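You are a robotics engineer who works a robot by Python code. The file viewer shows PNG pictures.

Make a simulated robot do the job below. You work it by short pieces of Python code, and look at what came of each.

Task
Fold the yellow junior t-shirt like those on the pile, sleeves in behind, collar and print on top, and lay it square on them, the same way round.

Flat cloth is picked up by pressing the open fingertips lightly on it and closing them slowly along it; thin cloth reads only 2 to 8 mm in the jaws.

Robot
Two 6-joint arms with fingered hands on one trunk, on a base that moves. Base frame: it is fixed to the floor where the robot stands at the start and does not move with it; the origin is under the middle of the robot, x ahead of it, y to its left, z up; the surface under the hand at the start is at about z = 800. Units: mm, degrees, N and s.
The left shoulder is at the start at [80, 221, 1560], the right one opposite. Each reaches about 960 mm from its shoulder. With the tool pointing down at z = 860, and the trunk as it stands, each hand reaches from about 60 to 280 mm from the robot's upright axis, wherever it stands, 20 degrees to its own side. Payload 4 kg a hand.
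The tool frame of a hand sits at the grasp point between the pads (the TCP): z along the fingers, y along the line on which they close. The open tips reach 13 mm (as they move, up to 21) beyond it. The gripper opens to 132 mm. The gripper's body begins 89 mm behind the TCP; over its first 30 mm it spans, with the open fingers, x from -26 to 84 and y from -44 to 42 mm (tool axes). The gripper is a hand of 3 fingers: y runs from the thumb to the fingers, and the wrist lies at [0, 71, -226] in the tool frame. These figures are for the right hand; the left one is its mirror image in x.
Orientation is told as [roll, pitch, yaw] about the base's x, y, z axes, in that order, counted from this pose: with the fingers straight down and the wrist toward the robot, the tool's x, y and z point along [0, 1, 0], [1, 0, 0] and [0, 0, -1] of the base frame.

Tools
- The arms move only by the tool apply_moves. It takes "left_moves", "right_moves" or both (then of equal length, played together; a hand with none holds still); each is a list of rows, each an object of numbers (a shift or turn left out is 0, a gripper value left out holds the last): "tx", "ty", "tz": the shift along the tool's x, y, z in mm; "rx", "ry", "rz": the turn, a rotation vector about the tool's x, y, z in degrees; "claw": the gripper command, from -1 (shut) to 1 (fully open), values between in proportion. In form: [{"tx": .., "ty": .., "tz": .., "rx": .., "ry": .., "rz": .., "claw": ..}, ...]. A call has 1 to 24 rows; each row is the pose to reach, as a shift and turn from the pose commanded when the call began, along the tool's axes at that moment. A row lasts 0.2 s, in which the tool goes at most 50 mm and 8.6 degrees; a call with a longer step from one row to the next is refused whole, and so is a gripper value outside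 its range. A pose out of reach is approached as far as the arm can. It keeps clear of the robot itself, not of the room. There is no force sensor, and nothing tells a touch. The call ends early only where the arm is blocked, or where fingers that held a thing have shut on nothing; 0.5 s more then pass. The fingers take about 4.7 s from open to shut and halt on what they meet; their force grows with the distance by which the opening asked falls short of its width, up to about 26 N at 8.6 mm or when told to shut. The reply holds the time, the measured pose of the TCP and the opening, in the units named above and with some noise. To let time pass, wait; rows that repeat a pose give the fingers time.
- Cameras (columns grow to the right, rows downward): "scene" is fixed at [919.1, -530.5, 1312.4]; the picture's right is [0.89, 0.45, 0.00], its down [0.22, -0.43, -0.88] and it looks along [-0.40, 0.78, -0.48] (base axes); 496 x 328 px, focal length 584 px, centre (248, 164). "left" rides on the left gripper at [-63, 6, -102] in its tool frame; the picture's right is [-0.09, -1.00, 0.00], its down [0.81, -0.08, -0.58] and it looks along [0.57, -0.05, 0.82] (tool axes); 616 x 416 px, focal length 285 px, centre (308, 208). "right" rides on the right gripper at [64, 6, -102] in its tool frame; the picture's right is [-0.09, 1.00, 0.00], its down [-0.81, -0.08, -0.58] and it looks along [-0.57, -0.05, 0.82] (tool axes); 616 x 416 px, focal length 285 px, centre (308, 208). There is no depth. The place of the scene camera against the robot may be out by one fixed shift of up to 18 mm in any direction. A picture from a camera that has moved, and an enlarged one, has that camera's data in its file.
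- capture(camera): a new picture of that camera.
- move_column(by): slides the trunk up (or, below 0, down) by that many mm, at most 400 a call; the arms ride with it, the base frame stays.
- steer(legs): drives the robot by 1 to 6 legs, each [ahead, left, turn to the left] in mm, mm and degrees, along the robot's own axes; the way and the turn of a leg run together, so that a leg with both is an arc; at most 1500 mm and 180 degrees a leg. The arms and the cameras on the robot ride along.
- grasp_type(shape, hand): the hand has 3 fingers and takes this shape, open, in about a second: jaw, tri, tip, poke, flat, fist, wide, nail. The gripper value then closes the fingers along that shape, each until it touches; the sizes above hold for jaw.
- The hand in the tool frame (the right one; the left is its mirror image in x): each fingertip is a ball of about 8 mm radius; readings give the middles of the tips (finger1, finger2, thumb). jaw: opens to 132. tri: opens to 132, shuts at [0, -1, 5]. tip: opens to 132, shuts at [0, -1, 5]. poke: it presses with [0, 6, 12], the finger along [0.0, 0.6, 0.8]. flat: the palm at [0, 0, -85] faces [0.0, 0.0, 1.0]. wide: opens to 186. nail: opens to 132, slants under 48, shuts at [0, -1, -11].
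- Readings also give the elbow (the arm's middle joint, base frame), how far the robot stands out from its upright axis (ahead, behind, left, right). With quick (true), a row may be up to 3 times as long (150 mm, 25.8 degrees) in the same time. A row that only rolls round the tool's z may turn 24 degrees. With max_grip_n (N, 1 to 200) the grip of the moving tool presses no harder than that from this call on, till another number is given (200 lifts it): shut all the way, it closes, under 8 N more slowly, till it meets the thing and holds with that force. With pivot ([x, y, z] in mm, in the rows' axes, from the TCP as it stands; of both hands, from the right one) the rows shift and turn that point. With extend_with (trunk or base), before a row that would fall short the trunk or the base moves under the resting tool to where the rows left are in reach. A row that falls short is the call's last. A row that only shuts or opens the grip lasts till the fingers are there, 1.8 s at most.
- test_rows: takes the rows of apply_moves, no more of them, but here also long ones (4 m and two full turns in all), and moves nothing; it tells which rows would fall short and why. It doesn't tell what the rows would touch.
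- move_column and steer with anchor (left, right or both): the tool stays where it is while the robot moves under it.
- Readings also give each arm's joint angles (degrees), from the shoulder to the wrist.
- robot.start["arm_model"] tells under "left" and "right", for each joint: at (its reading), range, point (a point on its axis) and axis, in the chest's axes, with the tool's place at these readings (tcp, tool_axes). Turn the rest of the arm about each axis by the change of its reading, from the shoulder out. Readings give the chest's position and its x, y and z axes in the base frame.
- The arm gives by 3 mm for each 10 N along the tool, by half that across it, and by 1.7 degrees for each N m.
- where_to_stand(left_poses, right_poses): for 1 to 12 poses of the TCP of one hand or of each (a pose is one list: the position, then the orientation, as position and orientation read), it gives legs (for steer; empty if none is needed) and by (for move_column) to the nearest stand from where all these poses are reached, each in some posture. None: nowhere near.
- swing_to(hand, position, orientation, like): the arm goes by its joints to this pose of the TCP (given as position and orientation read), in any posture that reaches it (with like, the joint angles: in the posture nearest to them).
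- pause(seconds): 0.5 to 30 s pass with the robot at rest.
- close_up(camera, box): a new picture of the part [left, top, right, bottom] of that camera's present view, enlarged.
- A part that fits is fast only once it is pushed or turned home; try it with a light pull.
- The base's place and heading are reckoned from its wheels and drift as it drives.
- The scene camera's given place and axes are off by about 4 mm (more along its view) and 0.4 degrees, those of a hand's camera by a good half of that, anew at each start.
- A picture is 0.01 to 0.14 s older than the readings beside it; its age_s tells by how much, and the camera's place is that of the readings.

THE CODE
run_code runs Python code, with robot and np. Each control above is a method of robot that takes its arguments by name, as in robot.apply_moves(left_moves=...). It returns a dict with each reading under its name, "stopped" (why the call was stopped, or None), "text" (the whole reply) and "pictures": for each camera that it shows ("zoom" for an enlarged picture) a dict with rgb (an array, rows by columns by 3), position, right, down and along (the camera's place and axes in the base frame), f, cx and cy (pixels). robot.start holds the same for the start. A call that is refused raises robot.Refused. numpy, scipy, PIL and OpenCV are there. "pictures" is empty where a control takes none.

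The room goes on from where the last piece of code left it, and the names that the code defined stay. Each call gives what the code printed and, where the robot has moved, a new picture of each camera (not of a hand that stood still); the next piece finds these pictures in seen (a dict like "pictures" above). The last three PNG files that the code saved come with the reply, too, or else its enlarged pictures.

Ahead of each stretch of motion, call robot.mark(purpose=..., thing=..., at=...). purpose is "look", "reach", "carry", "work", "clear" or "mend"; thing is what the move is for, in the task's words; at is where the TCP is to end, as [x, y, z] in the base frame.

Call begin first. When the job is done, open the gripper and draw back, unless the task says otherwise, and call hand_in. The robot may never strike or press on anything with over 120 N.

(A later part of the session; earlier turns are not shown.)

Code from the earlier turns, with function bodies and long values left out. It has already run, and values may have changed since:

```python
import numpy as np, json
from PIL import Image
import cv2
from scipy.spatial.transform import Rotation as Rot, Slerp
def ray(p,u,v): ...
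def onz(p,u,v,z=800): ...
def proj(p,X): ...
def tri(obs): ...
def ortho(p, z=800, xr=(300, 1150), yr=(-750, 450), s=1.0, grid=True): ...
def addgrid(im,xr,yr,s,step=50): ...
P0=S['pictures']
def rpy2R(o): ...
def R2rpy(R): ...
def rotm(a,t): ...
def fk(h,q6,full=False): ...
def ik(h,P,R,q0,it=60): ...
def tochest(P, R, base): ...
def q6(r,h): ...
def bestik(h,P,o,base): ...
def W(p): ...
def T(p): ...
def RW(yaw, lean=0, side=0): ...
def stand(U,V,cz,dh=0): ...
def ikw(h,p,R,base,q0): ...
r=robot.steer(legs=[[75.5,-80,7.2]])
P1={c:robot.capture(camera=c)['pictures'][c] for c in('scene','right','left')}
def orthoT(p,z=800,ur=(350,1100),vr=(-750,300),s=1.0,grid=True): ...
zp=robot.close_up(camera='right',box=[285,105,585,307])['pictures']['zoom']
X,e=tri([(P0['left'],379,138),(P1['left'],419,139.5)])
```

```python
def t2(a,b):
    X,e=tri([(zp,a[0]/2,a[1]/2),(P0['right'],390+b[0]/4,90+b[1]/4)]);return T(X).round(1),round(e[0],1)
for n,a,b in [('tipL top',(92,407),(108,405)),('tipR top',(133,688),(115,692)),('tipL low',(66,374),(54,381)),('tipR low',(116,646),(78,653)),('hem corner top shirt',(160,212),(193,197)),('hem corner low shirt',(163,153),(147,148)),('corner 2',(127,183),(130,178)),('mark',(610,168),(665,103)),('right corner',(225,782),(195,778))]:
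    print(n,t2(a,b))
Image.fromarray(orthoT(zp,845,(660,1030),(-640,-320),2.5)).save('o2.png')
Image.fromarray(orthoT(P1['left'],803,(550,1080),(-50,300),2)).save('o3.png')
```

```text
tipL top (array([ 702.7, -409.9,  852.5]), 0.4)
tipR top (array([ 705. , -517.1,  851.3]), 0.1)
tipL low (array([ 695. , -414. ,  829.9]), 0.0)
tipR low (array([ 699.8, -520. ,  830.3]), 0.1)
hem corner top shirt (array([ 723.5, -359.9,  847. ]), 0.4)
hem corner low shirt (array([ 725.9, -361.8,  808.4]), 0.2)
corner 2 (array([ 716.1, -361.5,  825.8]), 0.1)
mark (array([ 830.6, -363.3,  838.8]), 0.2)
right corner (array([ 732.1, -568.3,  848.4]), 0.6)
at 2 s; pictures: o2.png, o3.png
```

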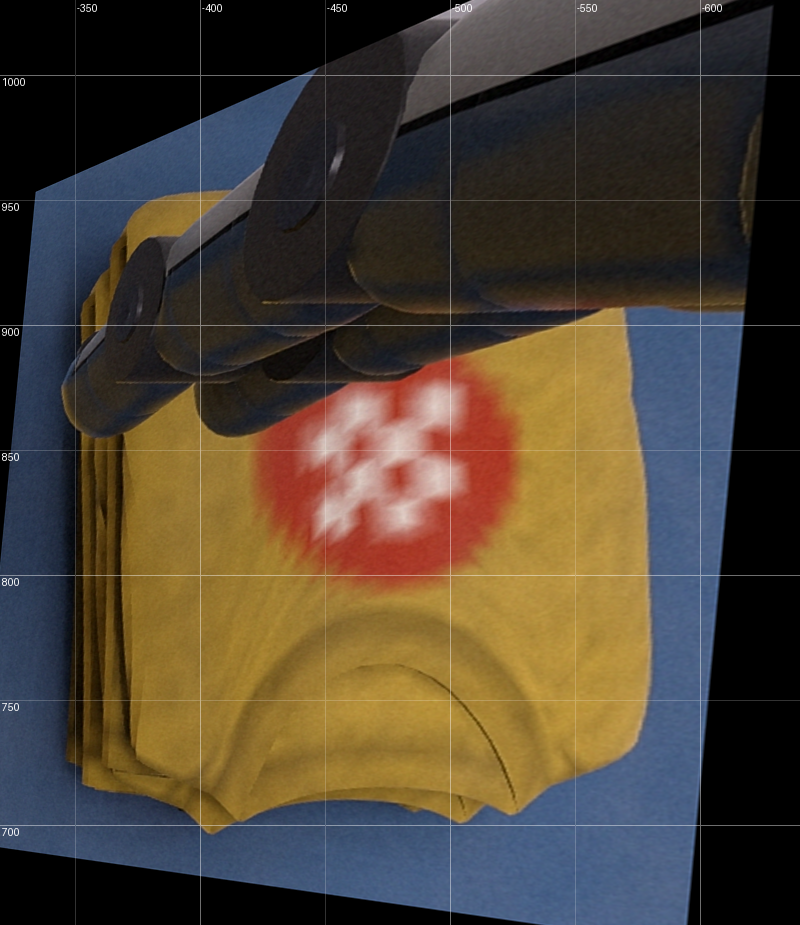

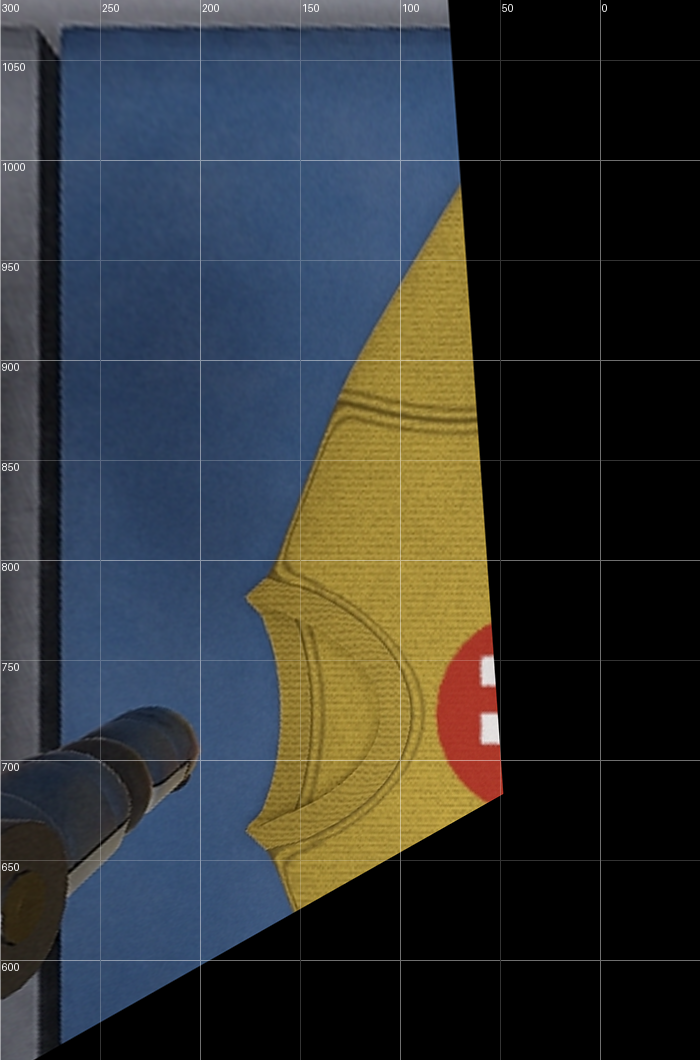

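```python
CMD={}
def sync(r,hands=('left','right')):
    for h in hands: CMD[h]=(np.array(r[h+'_position'],float),rpy2R(r[h+'_orientation']))
sync(r); last=r
def claw(mm): return float(np.clip(mm/66-1,-1,1))
def mkrows(h,poses,claws=None):
    p0,r0=CMD[h];rows=[]
    for i,(p,R) in enumerate(poses):
        t=r0.T@(W(p)-p0);v=Rot.from_matrix(r0.T@R).as_rotvec(degrees=True)
        row=dict(zip(('tx','ty','tz','rx','ry','rz'),[round(float(x),3) for x in (*t,*v)]))
        if claws is not None:
            c=claws[i] if np.ndim(claws) else claws
            if c is not None: row['claw']=claw(c)
        rows.append(row)
    return rows
def steps(h,poses):
    ps=[CMD[h][0]]+[W(p) for p,_ in poses];rs=[CMD[h][1]]+[R for _,R in poses]
    return max(np.linalg.norm(b-a) for a,b in zip(ps,ps[1:])),max(np.degrees(Rot.from_matrix(a.T@b).magnitude()) for a,b in zip(rs,rs[1:]))
def args(L,R,cl,cr):
    a={}
    if L is not None:a['left_moves']=mkrows('left',L,cl)
    if R is not None:a['right_moves']=mkrows('right',R,cr)
    return a
def test(L=None,R=None):
    for h,x in(('left',L),('right',R)):
        if x is not None: print(h,'max step',np.round(steps(h,x),1))
    print(robot.test_rows(**args(L,R,None,None))['text'])
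def show(r):
    print('t',r['time'],'stopped',r['stopped'],'chest z',r['chest position'][2])
    for h in('left','right'):
        print(' ',h,T(r[h+'_position']).round(1),'cmd',T(CMD[h][0]).round(1),r[h+'_orientation'],'w',r[h+'_gripper_width'],r[h+'_fingertips'],r[h+'_joint angles'])
def go(L=None,R=None,cl=None,cr=None,quiet=False,**kw):
    global last
    r=robot.apply_moves(**args(L,R,cl,cr),**kw);last=r
    for h,x in(('left',L),('right',R)):
        if x is not None: CMD[h]=(W(x[-1][0]),x[-1][1])
    if not quiet: show(r)
    if r['stopped']: print(r['text'])
    return r
def ease(n,a=0.2):
    t=np.arange(1,n+1)/n;v=1/(1-a)
    return np.where(t<a,v*t*t/(2*a),np.where(t>1-a,1-v*(1-t)**2/(2*a),v*(t-a/2)))
def cur(h): return T(CMD[h][0])
def lerp(a,b,s): return np.asarray(a,float)+(np.asarray(b,float)-np.asarray(a,float))*s
def basenow(r=None):
    r=r or last;b=r['robot x, y, heading'];return [b[0],b[1],b[2],r['chest position'][2]]
def chk(h,poses,base=None,q0=None,verbose=False):
    base=base or basenow();q=q6(last,h) if q0 is None else q0;out=[];es=[]
    for p,R in poses:
        q,e=ikw(h,p,R,base,q);out.append(q);es.append(e)
    out=np.array(out);print(h,'max err',round(max(es),1),'min',out.min(0).round(0),'max',out.max(0).round(0),'end',out[-1].round(0))
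    if verbose: print(np.c_[out,es].round(0))
    return out
UF=824.5;VL=128;VR=-302;YL=165;YR=-165
s=ease(24,0.14)
L=[(lerp(cur('left'),[UF,VL,1040],k),RW(YL*k,28.6*(1-k))) for k in s]
R=[(lerp(cur('right'),[UF,VR,1040],k),RW(YR*k,12*np.sin(np.pi*k))) for k in s]
chk('left',L);chk('right',R);test(L,R)
```

```text
left max err 0.0 min [   0.   37.   45.    1. -104.    1.] max [  7.  42.  55.  42. -54. 160.] end [  1.  38.  54.  13. -54. 160.]
right max err 0.6 min [  -0.   32.   24.    1. -115.    1.] max [  6.  50.  61.  42. -54. 160.] end [  1.  38.  54.  13. -54. 160.]
left max step [1.5 8.1]
right max step [5.7 8.2]
every row is in reach
left fingertips at the last pose, as now bent (base frame): [[731.0, 250.0, 1035.0], [727.0, 226.0, 1035.0], [877.0, 218.0, 1036.0]]
right fingertips at the last pose, as now bent (base frame): [[790.0, -238.0, 1036.0], [781.0, -215.0, 1036.0], [923.0, -170.0, 1037.0]]
at 2 s; pictures: scene
```

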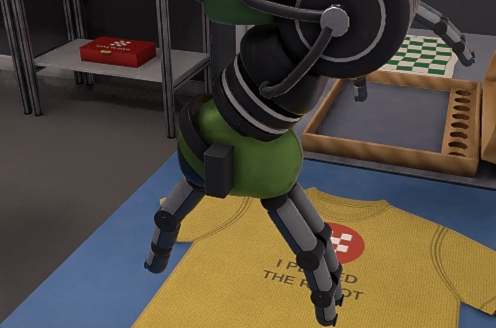

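```python
YL=168;YR=-168
robot.mark(purpose='reach',thing='yellow junior t-shirt, far fold line at shoulder and hem',at=W([UF,VR,815]).round().tolist())
L=[(lerp(cur('left'),[UF,VL,1040],k),RW(YL*k,28.6*(1-k))) for k in s]
R=[(lerp(cur('right'),[UF,VR,1040],k),RW(YR*k,12*np.sin(np.pi*k))) for k in s]
cl=[132-(132-50)*k for k in s]
r=go(L,R,cl,cl)
P2=r['pictures']
if not r['stopped']:
    r=robot.move_column(by=-180);last=r
    for h in CMD: CMD[h]=(CMD[h][0]+[0,0,-180],CMD[h][1])
    show(r)
```

```text
t 8.2 stopped None chest z 1560.2
  left [ 823.9  127.3 1039.9] cmd [ 824.5  128.  1040. ] [0.0, -0.1, 175.4] w 50.3 [[-12.3, 33.8, 6.2], [11.7, 33.2, 6.5], [-0.3, -33.8, 4.2]] [0.6, 37.1, 0.0, 56.7, 9.6, -54.6, 165.0]
  right [ 824.  -302.4 1039.9] cmd [ 824.5 -302.  1040. ] [0.0, -0.1, -160.9] w 51.5 [[12.1, 32.9, 5.4], [-11.4, 32.7, 5.1], [0.4, -35.2, 4.1]] [1.0, 37.4, 0.0, 56.1, 10.3, -54.6, 163.9]
t 11.0 stopped None chest z 1380.9
  left [823.9 127.1 860.9] cmd [824.5 128.  860. ] [0.0, -0.1, 175.3] w 50.3 [[-12.3, 33.8, 6.2], [11.7, 33.2, 6.5], [-0.3, -33.8, 4.2]] [0.6, 37.3, 0.0, 56.3, 9.6, -54.5, 165.0]
  right [ 823.2 -303.   860.2] cmd [ 824.5 -302.   860. ] [0.0, -0.1, -160.9] w 51.5 [[12.1, 32.9, 5.4], [-11.4, 32.7, 5.1], [0.4, -35.2, 4.1]] [1.1, 37.4, 0.0, 56.0, 10.3, -54.5, 163.8]
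at 11 s; pictures: scene, right, left
```

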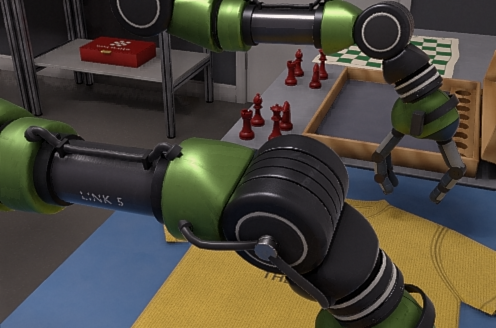

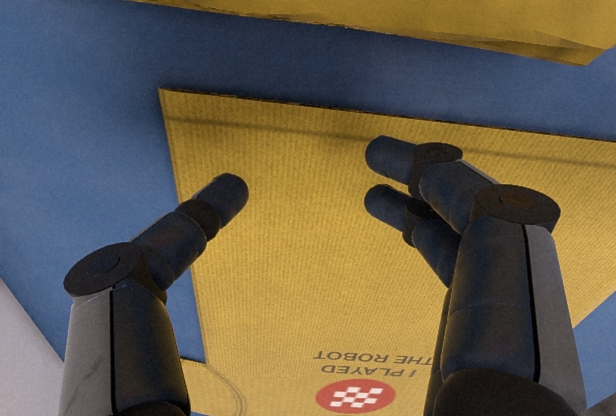

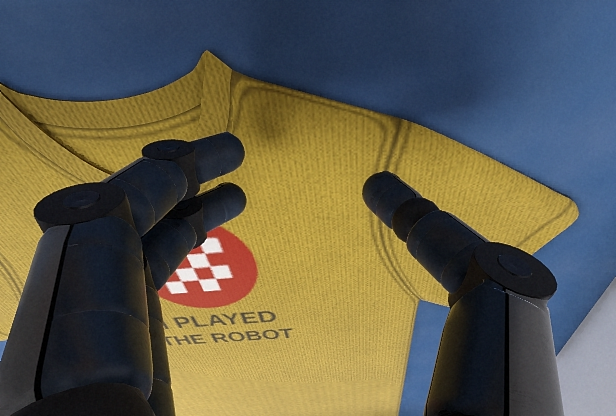

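```python
P3={c:robot.capture(camera=c)['pictures'][c] for c in('scene','right','left')}
def fitz(pa,pb,ur,vr,zs=np.arange(790,820,.5)):
    out=[]
    for z in zs:
        a=orthoT(pa,z,ur,vr,2,False).astype('f4');b=orthoT(pb,z,ur,vr,2,False).astype('f4')
        f=lambda i:cv2.GaussianBlur(i[...,0]/(i.sum(-1)+1),(0,0),1.5)
        a=f(a);b=f(b);out.append(np.corrcoef(a.ravel(),b.ravel())[0,1])
    return zs[np.argmax(out)],round(max(out),4)
print('hem corner P2-P3',fitz(P2['right'],P3['right'],(880,925),(-340,-300)))
print('hem corner P1-P3',fitz(P1['right'],P3['right'],(880,925),(-340,-300)))
print('collar P2-P3',fitz(P2['left'],P3['left'],(765,810),(155,195)))
print('collar P1-P3',fitz(P1['left'],P3['left'],(765,810),(155,195)))
Image.fromarray(np.hstack([P2['left']['rgb'],P2['right']['rgb']])).save('a.png')
Image.fromarray(np.hstack([orthoT(P2['left'],804,(400,1050),(-400,250)),orthoT(P2['right'],804,(400,1050),(-400,250))])).save('b.png')
Image.fromarray(np.hstack([orthoT(P3['left'],804,(700,950),(0,200),3),orthoT(P3['right'],804,(700,950),(-400,-200),3)])).save('c.png')
```

```text
Traceback (most recent call last):
  File "code13", line 10, in <module>
    print('hem corner P2-P3',fitz(P2['right'],P3['right'],(880,925),(-340,-300)))
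                                  ~~^^^^^^^^^
KeyError: 'right'
at 11 s; pictures: none, as the robot has not moved
```

```python
print(P2.keys())
print('hem corner P1-P3',fitz(P1['right'],P3['right'],(880,925),(-340,-300)))
print('collar P1-P3',fitz(P1['left'],P3['left'],(765,810),(155,195)))
print('collar P0-P3',fitz(P0['left'],P3['left'],(765,810),(155,195)))
print('print L-R',fitz(P3['left'],P3['right'],(735,790),(-60,40)))
print('print L1-R',fitz(P1['left'],P3['right'],(700,750),(55,90)))
Image.fromarray(np.hstack([orthoT(P3['left'],804,(400,1050),(-400,250)),orthoT(P3['right'],804,(400,1050),(-400,250))])).save('b.png')
Image.fromarray(np.hstack([orthoT(P3['left'],804,(700,950),(0,200),3),orthoT(P3['right'],804,(700,950),(-400,-200),3)])).save('c.png')
```

```text
dict_keys([])
hem corner P1-P3 (np.float64(803.5), np.float64(0.9563))
collar P1-P3 (np.float64(801.5), np.float64(0.9616))
collar P0-P3 (np.float64(802.0), np.float64(0.9333))
print L-R (np.float64(803.5), np.float64(0.834))
numpy/lib/_function_base_impl.py:3065: RuntimeWarning: invalid value encountered in divide
  c /= stddev[:, None]
numpy/lib/_function_base_impl.py:3066: RuntimeWarning: invalid value encountered in divide
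  c /= stddev[None, :]
print L1-R (np.float64(817.0), np.float64(0.9493))
at 11 s; pictures: b.png, c.png
```

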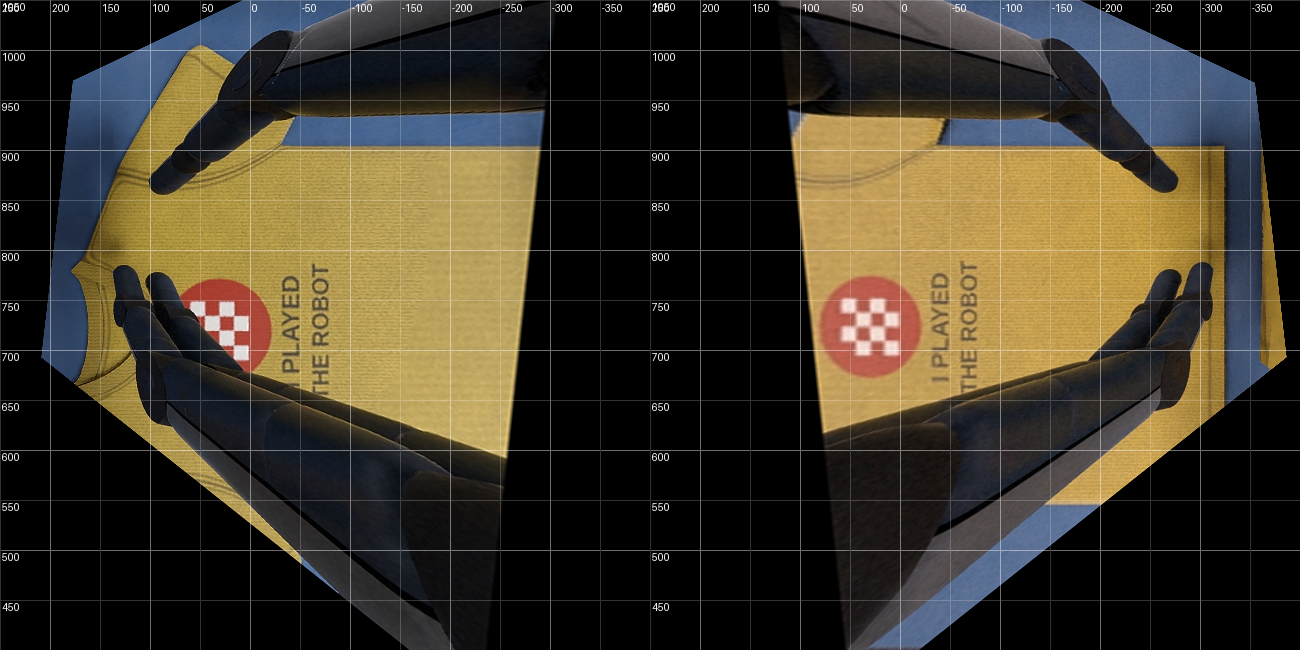

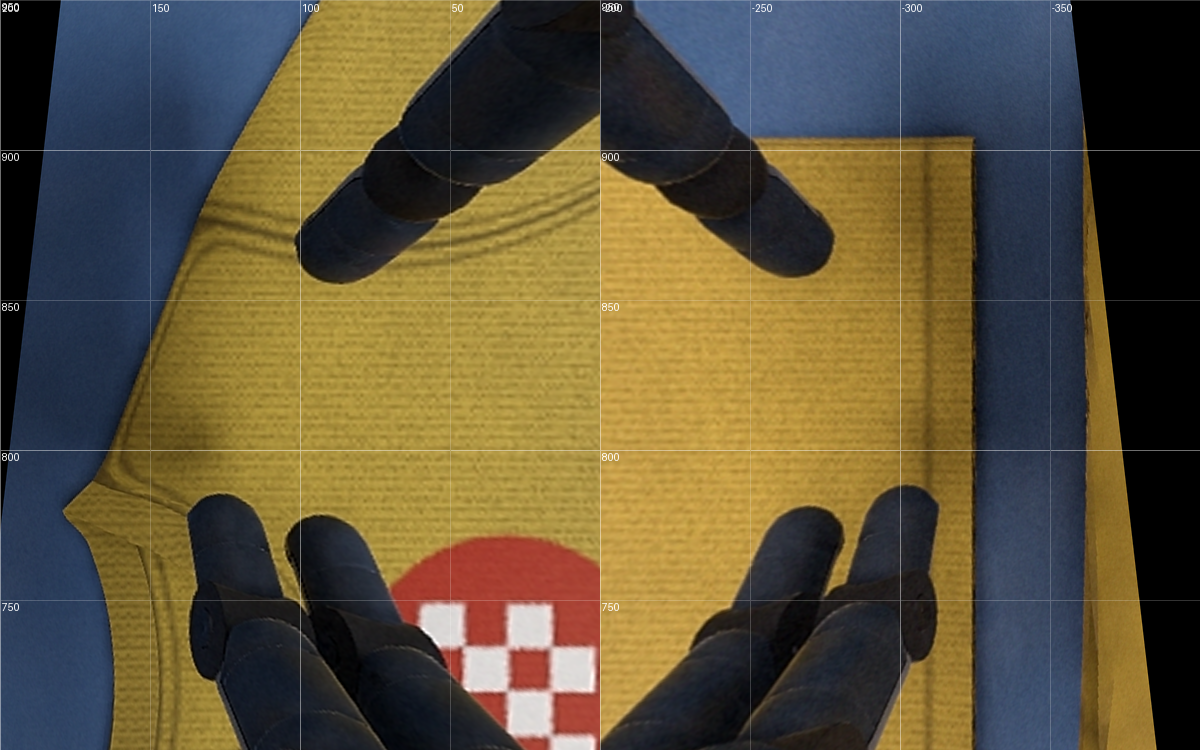

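```python
VR=-300;VL=129
s=ease(6,0.35)
L=[(lerp(cur('left'),[UF,VL,813.5],k),RW(YL)) for k in s]
R=[(lerp(cur('right'),[UF+.5,VR,813.5],k),RW(YR)) for k in s]
r=go(L,R)
```

```text
t 12.5 stopped None chest z 1381.1
  left [824.  128.1 816. ] cmd [824.5 129.  813.5] [-0.1, -0.1, 175.4] w 50.3 [[-11.8, 32.6, 4.9], [11.8, 33.1, 4.5], [-0.3, -33.8, 4.2]] [0.7, 39.0, 0.0, 45.7, 10.9, -45.8, 162.8]
  right [ 824.  -300.9  815.9] cmd [ 825.  -300.   813.5] [0.1, -0.1, -160.9] w 51.9 [[11.5, 34.3, 5.4], [-11.4, 33.7, 5.2], [0.4, -35.2, 4.1]] [0.8, 39.2, 0.0, 45.1, 11.5, -45.7, 161.9]
at 12 s; pictures: scene, right, left
```

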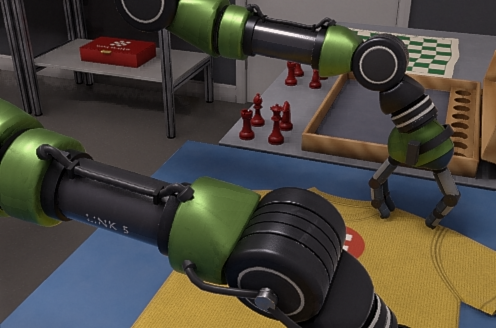

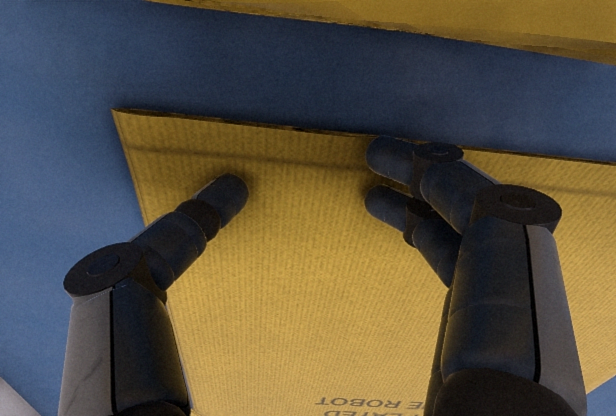

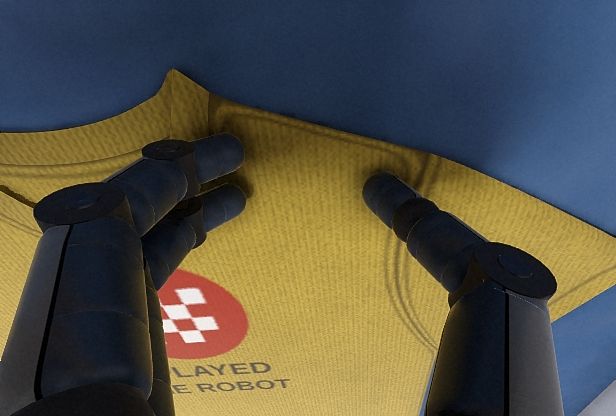

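```python
robot.mark(purpose='work',thing='yellow junior t-shirt, pinch the far fold line',at=W([UF,VR,815]).round().tolist())
n=10
L=[(cur('left'),CMD['left'][1])]*n;R=[(cur('right'),CMD['right'][1])]*n
cl=[50*(1-(i+1)/n) for i in range(n)]
r=go(L,R,cl,cl)
```

```text
t 15.9 stopped None chest z 1380.9
  left [824.2 127.9 814.3] cmd [824.5 129.  813.5] [0.0, -0.1, 175.3] w 9.7 [[-12.2, 8.5, 2.3], [12.6, 8.4, 2.7], [0.2, -7.4, 1.2]] [0.7, 38.8, 0.0, 45.7, 11.0, -45.6, 162.8]
  right [ 824.7 -300.7  813.8] cmd [ 825.  -300.   813.5] [0.0, -0.1, -160.9] w 9.7 [[12.3, 5.6, 2.5], [-12.0, 7.2, 3.5], [0.0, -6.4, 0.5]] [0.8, 39.3, 0.0, 44.9, 11.6, -45.4, 161.8]
at 16 s; pictures: scene, right, left
```

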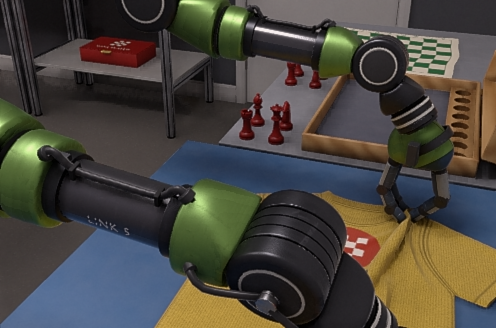

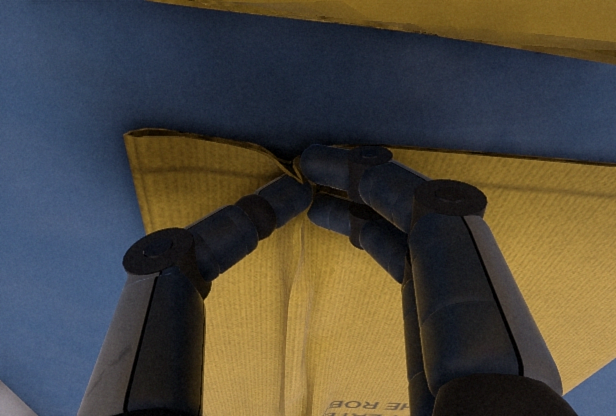

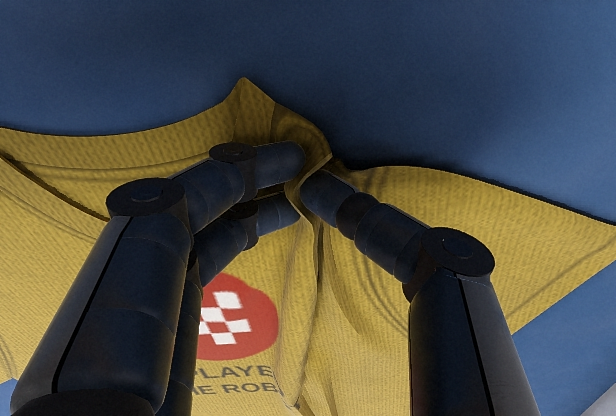

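```python
a=robot.close_up(camera='right',box=[220,110,400,232])
b=robot.close_up(camera='left',box=[220,100,400,222])
```

```text
at 16 s; pictures: 026_zoom.png, 027_zoom.png
```

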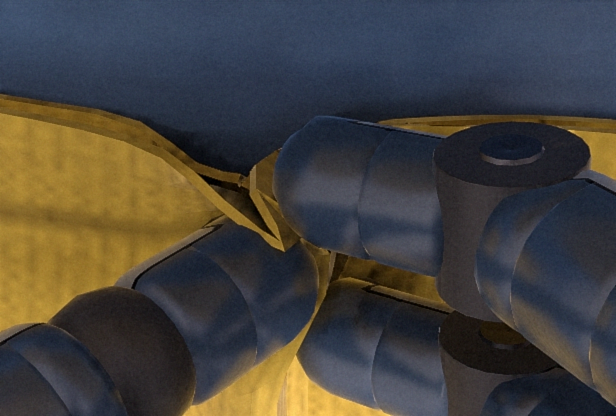

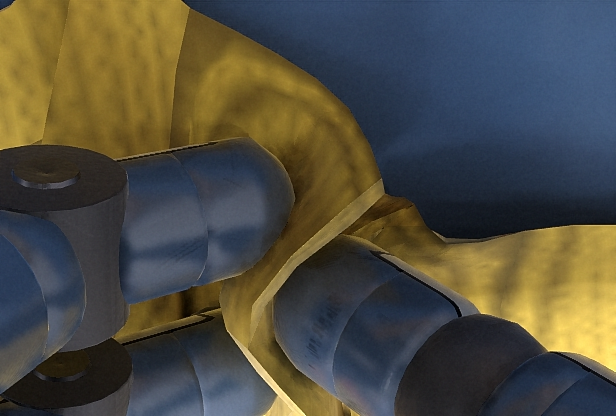

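```python
robot.mark(purpose='work',thing='yellow junior t-shirt, lift by the fold line to turn it over',at=W([UF,VR,1225]).round().tolist())
s=ease(8,0.35)
L=[(lerp(cur('left'),[UF,VL,920],k),RW(YL)) for k in s]
R=[(lerp(cur('right'),[UF,VR,920],k),RW(YR)) for k in s]
r=go(L,R)
a=robot.close_up(camera='right',box=[160,40,460,242])
```

```text
t 18.8 stopped None chest z 1380.9
  left [824.3 127.9 920.3] cmd [824.5 129.  920. ] [0.0, -0.1, 175.3] w 9.4 [[-12.2, 8.5, 2.3], [12.3, 6.7, 2.6], [0.2, -7.4, 1.2]] [0.7, 37.7, 0.0, 65.5, 8.7, -64.0, 166.7]
  right [ 822.4 -300.7  921.2] cmd [ 824.5 -300.   920. ] [0.0, -0.1, -160.9] w 9.1 [[12.2, 5.9, 2.9], [-12.0, 7.2, 3.5], [0.0, -6.4, 0.5]] [0.8, 37.5, 0.0, 65.9, 9.2, -64.4, 166.0]
at 19 s; pictures: scene, right, left, 029_zoom.png
```

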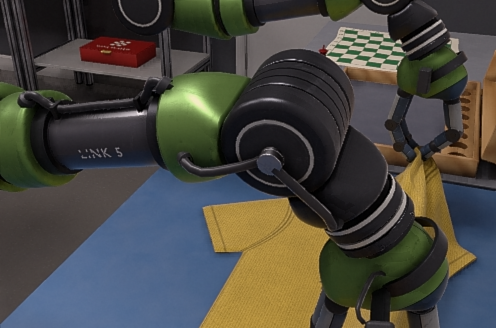

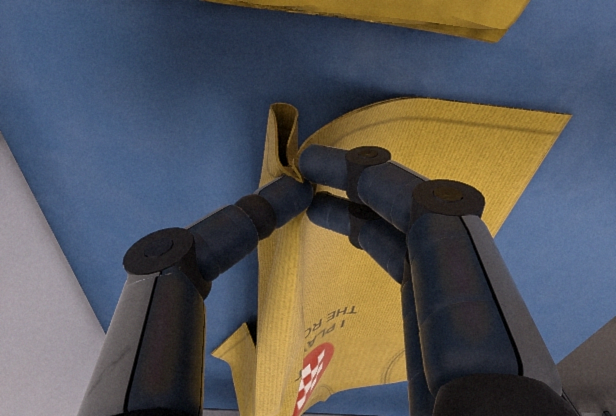

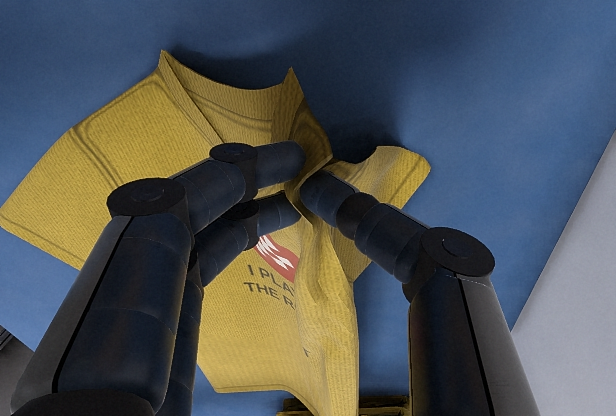

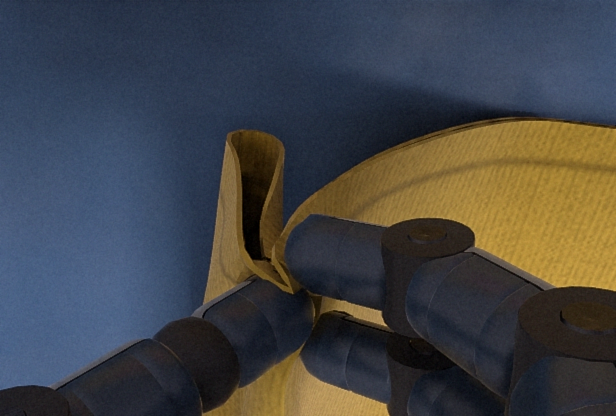

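```python
s=ease(16,0.3)
L=[(lerp(cur('left'),[865,VL+1,1205],k),RW(YL-3*k,8*k)) for k in s]
R=[(lerp(cur('right'),[866,VR-1,1205],k),RW(YR+3*k,8*k)) for k in s]
chk('left',L);chk('right',R)
r=go(L,R)
```

```text
left max err 0.0 min [  1.  38.  64.   9. -86. 166.] max [  1.  58.  76.  11. -64. 167.] end [  1.  58.  75.  11. -86. 167.]
right max err 0.0 min [  1.  38.  64.   9. -86. 166.] max [  1.  58.  75.  10. -63. 167.] end [  1.  58.  74.  10. -86. 167.]
t 22.9 stopped None chest z 1380.9
  left [ 865.1  128.6 1205.2] cmd [ 865.  130. 1205.] [-2.0, 7.4, 171.9] w 9.2 [[-12.2, 8.5, 2.3], [12.3, 6.7, 2.6], [0.2, -7.4, 1.2]] [1.1, 57.9, 0.0, 75.9, 10.3, -87.0, 167.1]
  right [ 864.1 -301.6 1205.8] cmd [ 866. -301. 1205.] [2.3, 7.8, -157.9] w 9.1 [[12.2, 5.9, 2.9], [-12.0, 7.2, 3.5], [0.0, -6.4, 0.5]] [1.2, 57.6, 0.0, 76.4, 10.3, -86.8, 166.9]
at 23 s; pictures: scene, right, left
```

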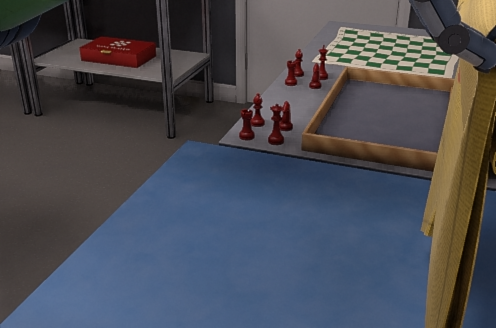

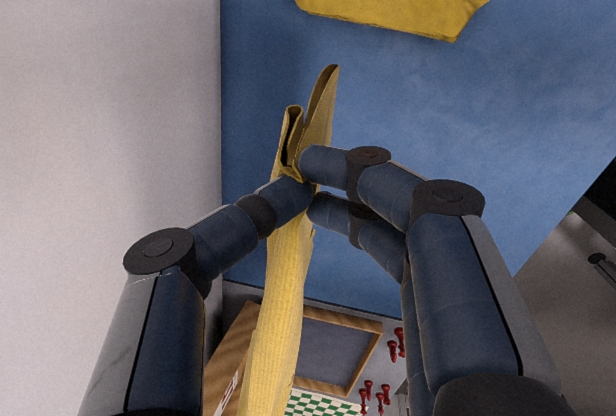

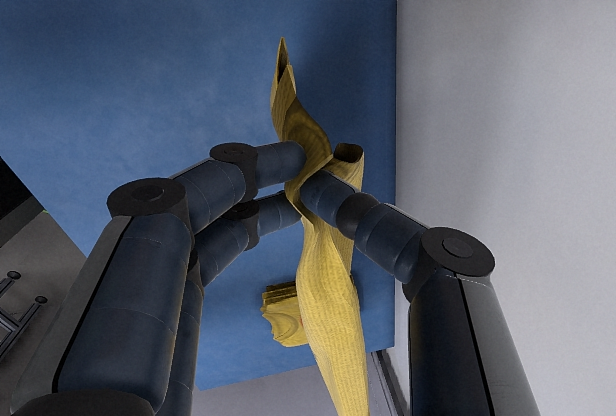

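```python
def onV(p,u,v,V):
    o,d=ray(p,u,v);o=T(o);d=T(d);return o+d*(V-o[1])/d[1]
def onU(p,u,v,U):
    o,d=ray(p,u,v);o=T(o);d=T(d);return o+d*(U-o[0])/d[0]
zs=robot.close_up(camera='scene',box=[330,150,496,260])['pictures']['zoom']
print(onV(seen['scene'],425,234,50),onV(seen['scene'],425,234,-40))
# scene camera offset from the collar tips
print(T(onz(P0['scene'],313.5,187.5,803)),T(onz(P0['scene'],385,200,803)))
```

```text
[853.19931183  50.         850.4602377 ] [852.32314513 -40.         910.71026297]
[664.38434005 195.89176975 803.        ] [784.07053037 196.72039337 803.        ]
at 23 s; pictures: 033_zoom.png
```

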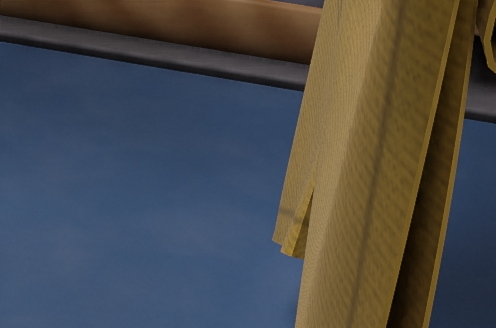

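```python
def poly(pts,s):
    pts=np.array(pts,float);d=np.r_[0,np.cumsum(np.linalg.norm(np.diff(pts[:,:3],axis=0),axis=1))];d/=d[-1]
    return np.stack([np.interp(s,d,pts[:,i]) for i in range(pts.shape[1])],-1)
robot.mark(purpose='work',thing='yellow junior t-shirt, lay it face down with the first side folded in',at=W([474,VR,822]).round().tolist())
path=poly([[865,0,1205,8],[846,0,1178,9],[620,0,960,20]],ease(16,0.2))
L=[([p[0],VL+1,p[2]],RW(165,p[3])) for p in path]
R=[([p[0]+1,VR-1,p[2]],RW(-165,p[3])) for p in path]
chk('left',L);chk('right',R)
r=go(L,R)
```

```text
left max err 0.0 min [  1.  -4.  76.  11. -86. 161.] max [  3.  57. 125.  13. -63. 167.] end [  3.  -4. 125.  13. -63. 161.]
right max err 0.0 min [  1.  -3.  75.  10. -86. 161.] max [  2.  57. 124.  13. -63. 167.] end [  2.  -3. 124.  13. -63. 161.]
t 27.0 stopped None chest z 1380.9
  left [619.6 129.4 960.6] cmd [620. 130. 960.] [-5.4, 19.0, 171.2] w 9.2 [[-12.2, 8.5, 2.3], [12.3, 6.7, 2.6], [0.2, -7.4, 1.2]] [2.0, -3.4, 0.0, 124.9, 12.4, -63.4, 161.7]
  right [ 619.  -302.1  960.9] cmd [ 621. -301.  960.] [5.6, 19.1, -156.7] w 9.0 [[12.2, 5.9, 2.9], [-12.0, 7.2, 3.5], [0.0, -6.4, 0.5]] [2.5, -3.4, 0.0, 124.9, 13.3, -63.5, 160.7]
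at 27 s; pictures: scene, right, left
```

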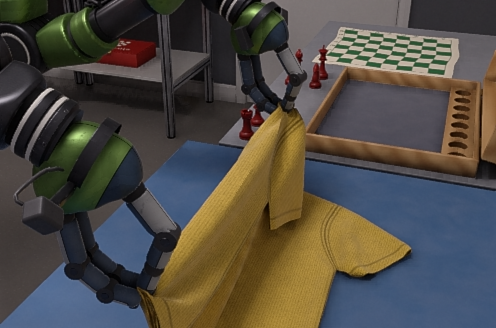

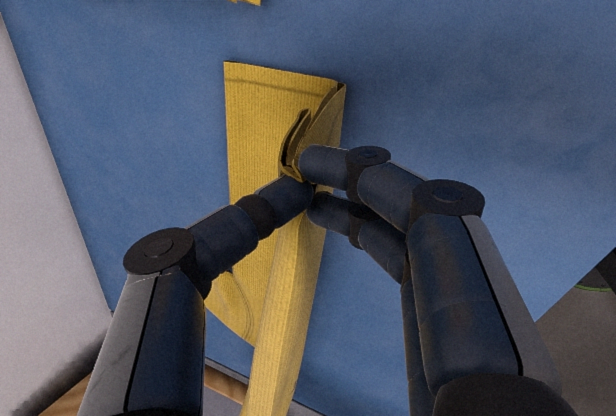

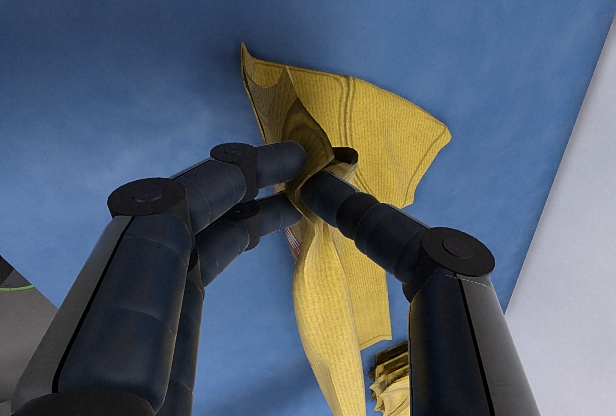

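```python
print('hem corner',T(onz(seen['right'],224,62,803)),'sleeve tip',T(onz(seen['left'],451,137,803)),'hem corner L',T(onz(seen['left'],390,340,803)))
print('flap sleeve',onV(seen['scene'],271,230,70),onV(seen['scene'],302,221,-10))
Image.fromarray(np.hstack([orthoT(seen['left'],803,(400,1000),(-400,250)),orthoT(seen['right'],803,(400,1000),(-400,250))])).save('b.png')
```

```text
hem corner [ 763.04296473 -311.78984734  803.        ] sleeve tip [843.51464835  39.9396087  803.        ] hem corner L [ 757.77265359 -339.12483382  803.        ]
flap sleeve [629.41815754  70.         790.61177212] [696.5753667  -10.         874.06541265]
at 27 s; pictures: b.png
```

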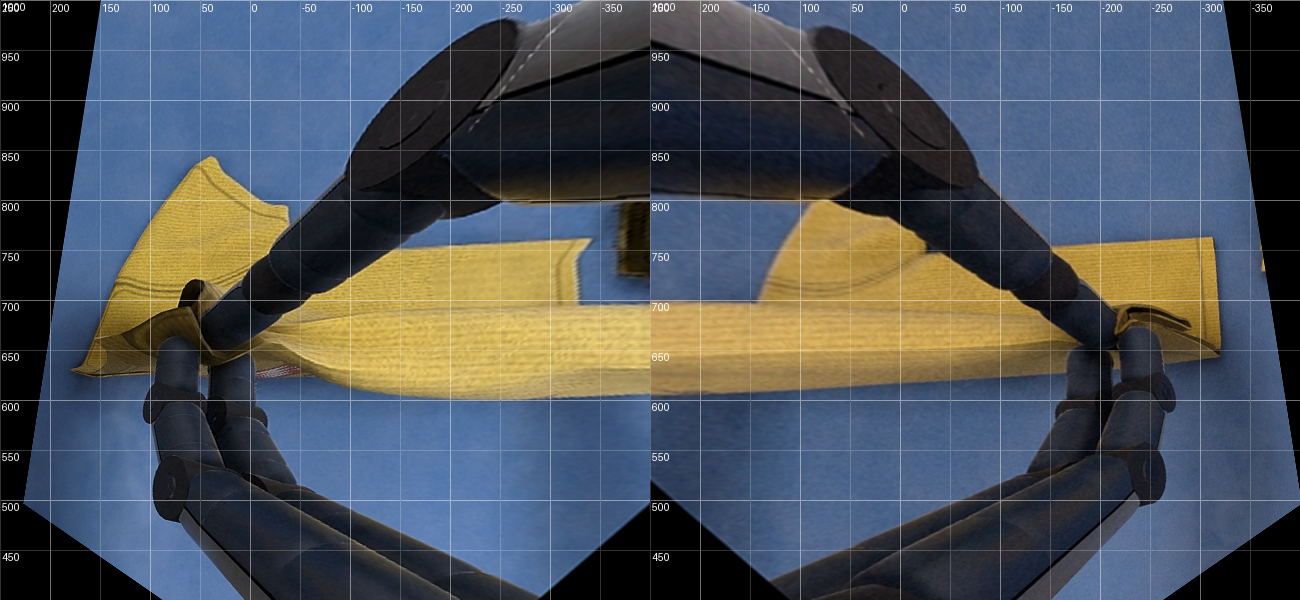

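```python
path=poly([[620,0,960,20],[492,0,840,25],[466,0,822,25]],ease(13,0.25))
L=[([p[0],VL+1,p[2]],RW(165,p[3])) for p in path]
R=[([p[0]+1,VR-1,p[2]],RW(-165,p[3])) for p in path]
chk('left',L);chk('right',R)
r=go(L,R)
```

```text
left max err 0.0 min [  3. -35. 122.  13. -62. 137.] max [  5.  -4. 126.  32. -28. 161.] end [  5. -35. 122.  32. -28. 137.]
right max err 0.0 min [  2. -35. 122.  13. -62. 139.] max [  4.  -4. 126.  30. -27. 161.] end [  4. -35. 122.  30. -27. 139.]
t 31.1 stopped None chest z 1380.9
  left [465.4 129.5 822.8] cmd [466. 130. 822.] [-6.9, 24.0, 170.7] w 9.1 [[-12.2, 8.5, 2.3], [12.3, 6.7, 2.6], [0.2, -7.4, 1.2]] [4.1, -34.6, 0.0, 122.2, 29.8, -27.2, 139.6]
  right [ 464.9 -301.6  823.4] cmd [ 467. -301.  822.] [6.9, 24.1, -156.5] w 9.0 [[12.2, 5.9, 2.9], [-11.7, 5.3, 2.7], [0.0, -6.4, 0.5]] [5.1, -34.6, 0.0, 122.3, 31.7, -27.8, 137.4]
at 31 s; pictures: scene, right, left
```

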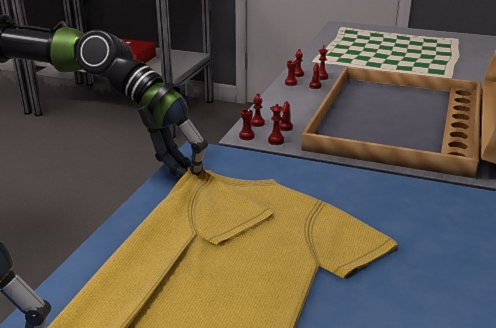

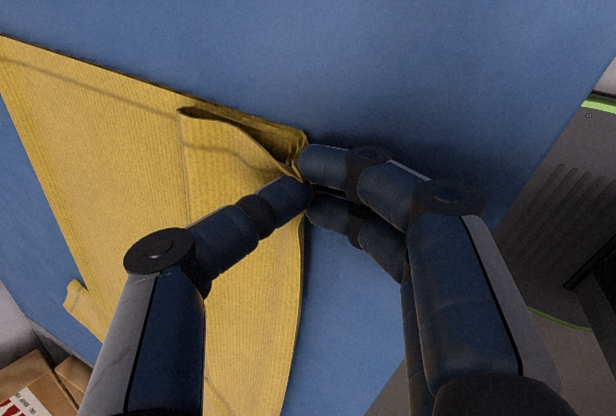

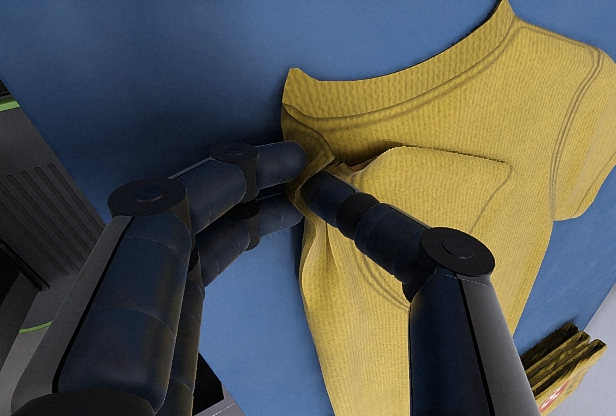

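```python
robot.mark(purpose='clear',thing='yellow junior t-shirt',at=W([600,VR,950]).round().tolist())
pts=[(465,823,25,8),(464,825,25,16),(462,827,25,24),(460,830,25,31),(458,834,25,38),(456,843,25,44),(456,858,25,46),(460,878,24,46),(470,900,22,46),(490,922,20,46),(520,940,17,46),(555,950,14,46),(585,955,11,46),(605,956,9,46),(612,956,8,46)]
L=[([p[0],VL+1,p[1]],RW(165,p[2])) for p in pts]
R=[([p[0]+1,VR-1,p[1]],RW(-165,p[2])) for p in pts]
cl=[p[3] for p in pts]
chk('left',L);chk('right',R)
r=go(L,R,cl,cl)
def snap(): return {c:robot.capture(camera=c)['pictures'][c] for c in('scene','right','left')}
P4=snap()
Image.fromarray(np.hstack([orthoT(P4['left'],805,(400,900),(-380,220),1.2),orthoT(P4['right'],805,(400,900),(-380,220),1.2)])).save('b.png')
sc=dict(P4['scene']);sc['position']=sc['position']+W([-1.5,-19,0])
Image.fromarray(orthoT(sc,805,(400,900),(-250,220),2)).save('c.png')
```

```text
left max err 0.0 min [  2. -37. 121.  11. -78. 137.] max [  6.   3. 137.  32. -28. 164.] end [  2.   3. 121.  11. -78. 164.]
right max err 0.0 min [  2. -37. 121.  11. -78. 139.] max [  4.   3. 137.  30. -27. 165.] end [  2.   3. 121.  11. -78. 165.]
t 34.7 stopped None chest z 1380.9
  left [612.3 128.6 956.1] cmd [612. 130. 956.] [-2.0, 7.7, 172.0] w 44.7 [[-12.2, 31.2, 5.7], [12.1, 31.0, 5.1], [-0.3, -31.8, 4.5]] [1.8, 3.1, 0.0, 121.4, 11.1, -77.9, 164.9]
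  right [ 611.6 -301.7  956.9] cmd [ 613. -301.  956.] [2.1, 7.7, -157.7] w 44.7 [[12.4, 30.8, 4.4], [-11.8, 31.5, 5.7], [-0.2, -31.5, 3.8]] [2.2, 3.1, 0.0, 121.5, 11.5, -78.0, 164.3]
at 35 s; pictures: scene, right, left, b.png, c.png
```

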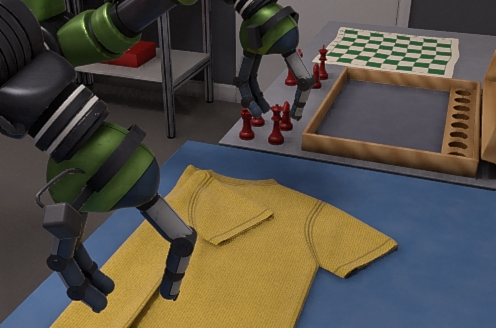

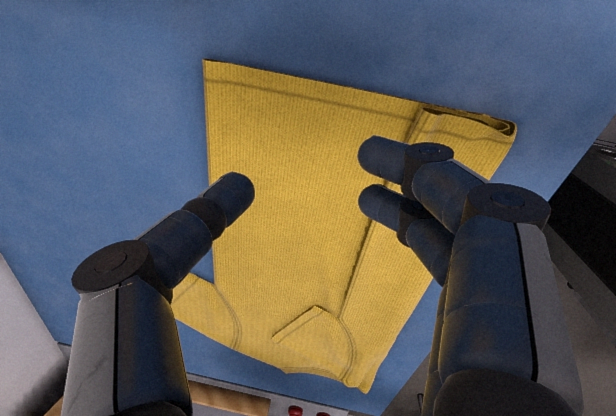

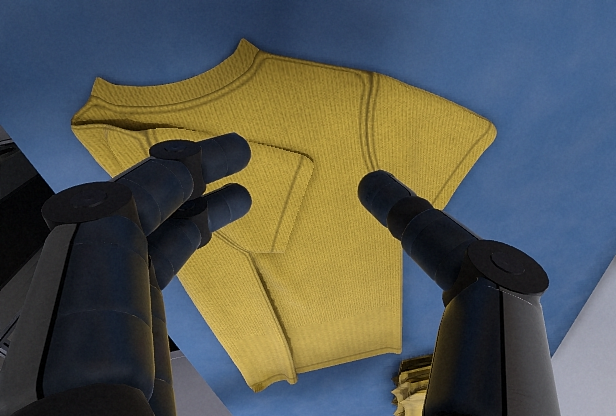

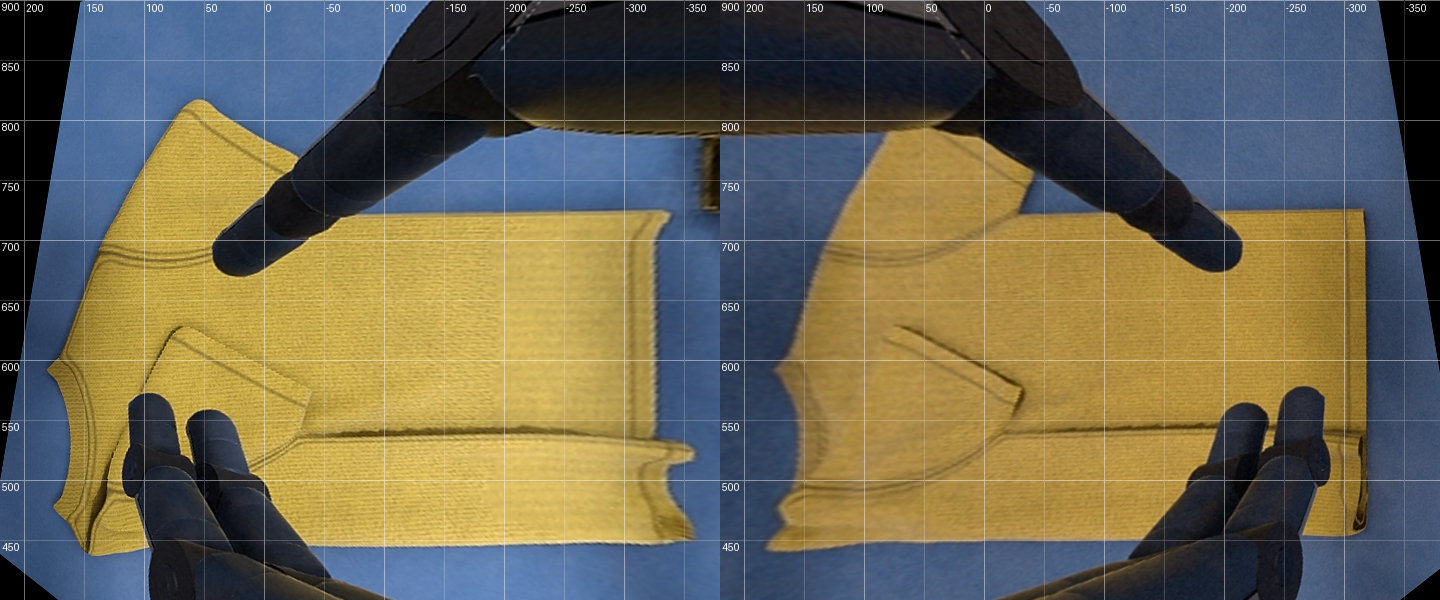

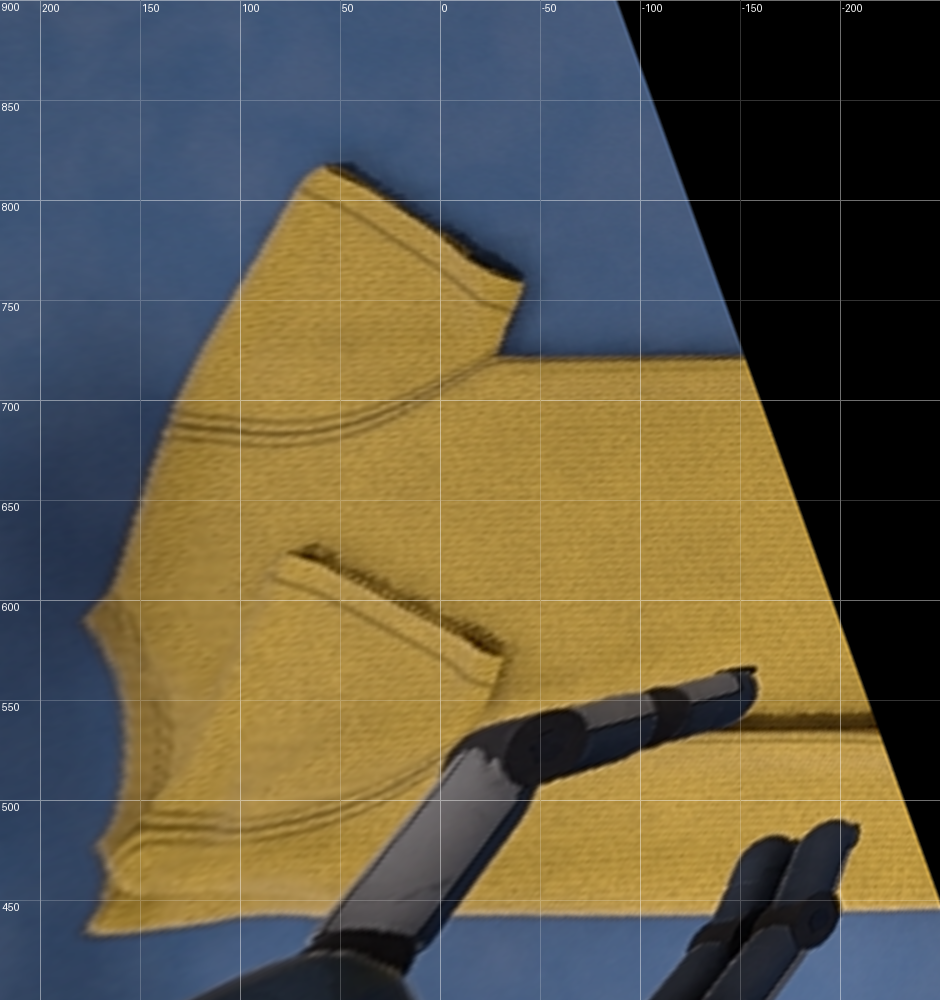

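```python
robot.mark(purpose='reach',thing='yellow junior t-shirt, far sleeve and hem corner',at=W([779.5,54,814]).round().tolist())
def bez(P,s):
    from math import comb
    P=np.array(P,float);n=len(P)-1
    return sum(comb(n,i)*np.outer(s**i*(1-s)**(n-i),P[i]) for i in range(n+1))
s=ease(13,0.3)
pl=bez([cur('left'),[775,56,930],[779.5,54,880],[779.5,54,813.5]],s)
pr_=bez([cur('right'),[705,-294,930],[709.5,-294,880],[709.5,-294,813]],s)
k=np.minimum(1,s*1.25)
L=[(p,RW(165+3*a,8*(1-a))) for p,a in zip(pl,k)]
R=[(p,RW(-165-3*a,8-10*a)) for p,a in zip(pr_,k)]
chk('left',L);chk('right',R);print(steps('left',L))
r=go(L,R,40,40)
a=robot.close_up(camera='right',box=[180,90,440,266])
b=robot.close_up(camera='left',box=[180,90,440,266])
```

```text
left max err 6.1 min [ -7.   4.  60.   4. -77. 165.] max [  2.  30. 120.  11. -50. 172.] end [ -7.  30.  60.   4. -50. 172.]
right max err 0.0 min [  0.   4.  79.   9. -78. 165.] max [  2.  18. 120.  11. -60. 167.] end [  0.  18.  79.   9. -60. 166.]
(np.float64(37.74616179840612), np.float64(1.1736246703365978))
t 37.8 stopped None chest z 1381.0
  left [780.9  54.2 815.7] cmd [779.5  54.  813.5] [0.0, -0.1, 174.6] w 40.9 [[-11.9, 28.1, 4.1], [12.1, 27.6, 5.6], [-0.4, -27.5, 3.7]] [-6.7, 30.2, 0.0, 60.6, 4.8, -51.0, 172.6]
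  right [ 708.4 -294.9  815.2] cmd [ 709.5 -294.   813. ] [-0.5, -1.9, -160.7] w 40.5 [[12.3, 27.2, 4.9], [-12.2, 28.1, 5.0], [-0.4, -27.8, 2.7]] [0.5, 17.9, 0.0, 79.8, 9.5, -60.5, 165.5]
at 38 s; pictures: scene, right, left, 044_zoom.png, 045_zoom.png
```

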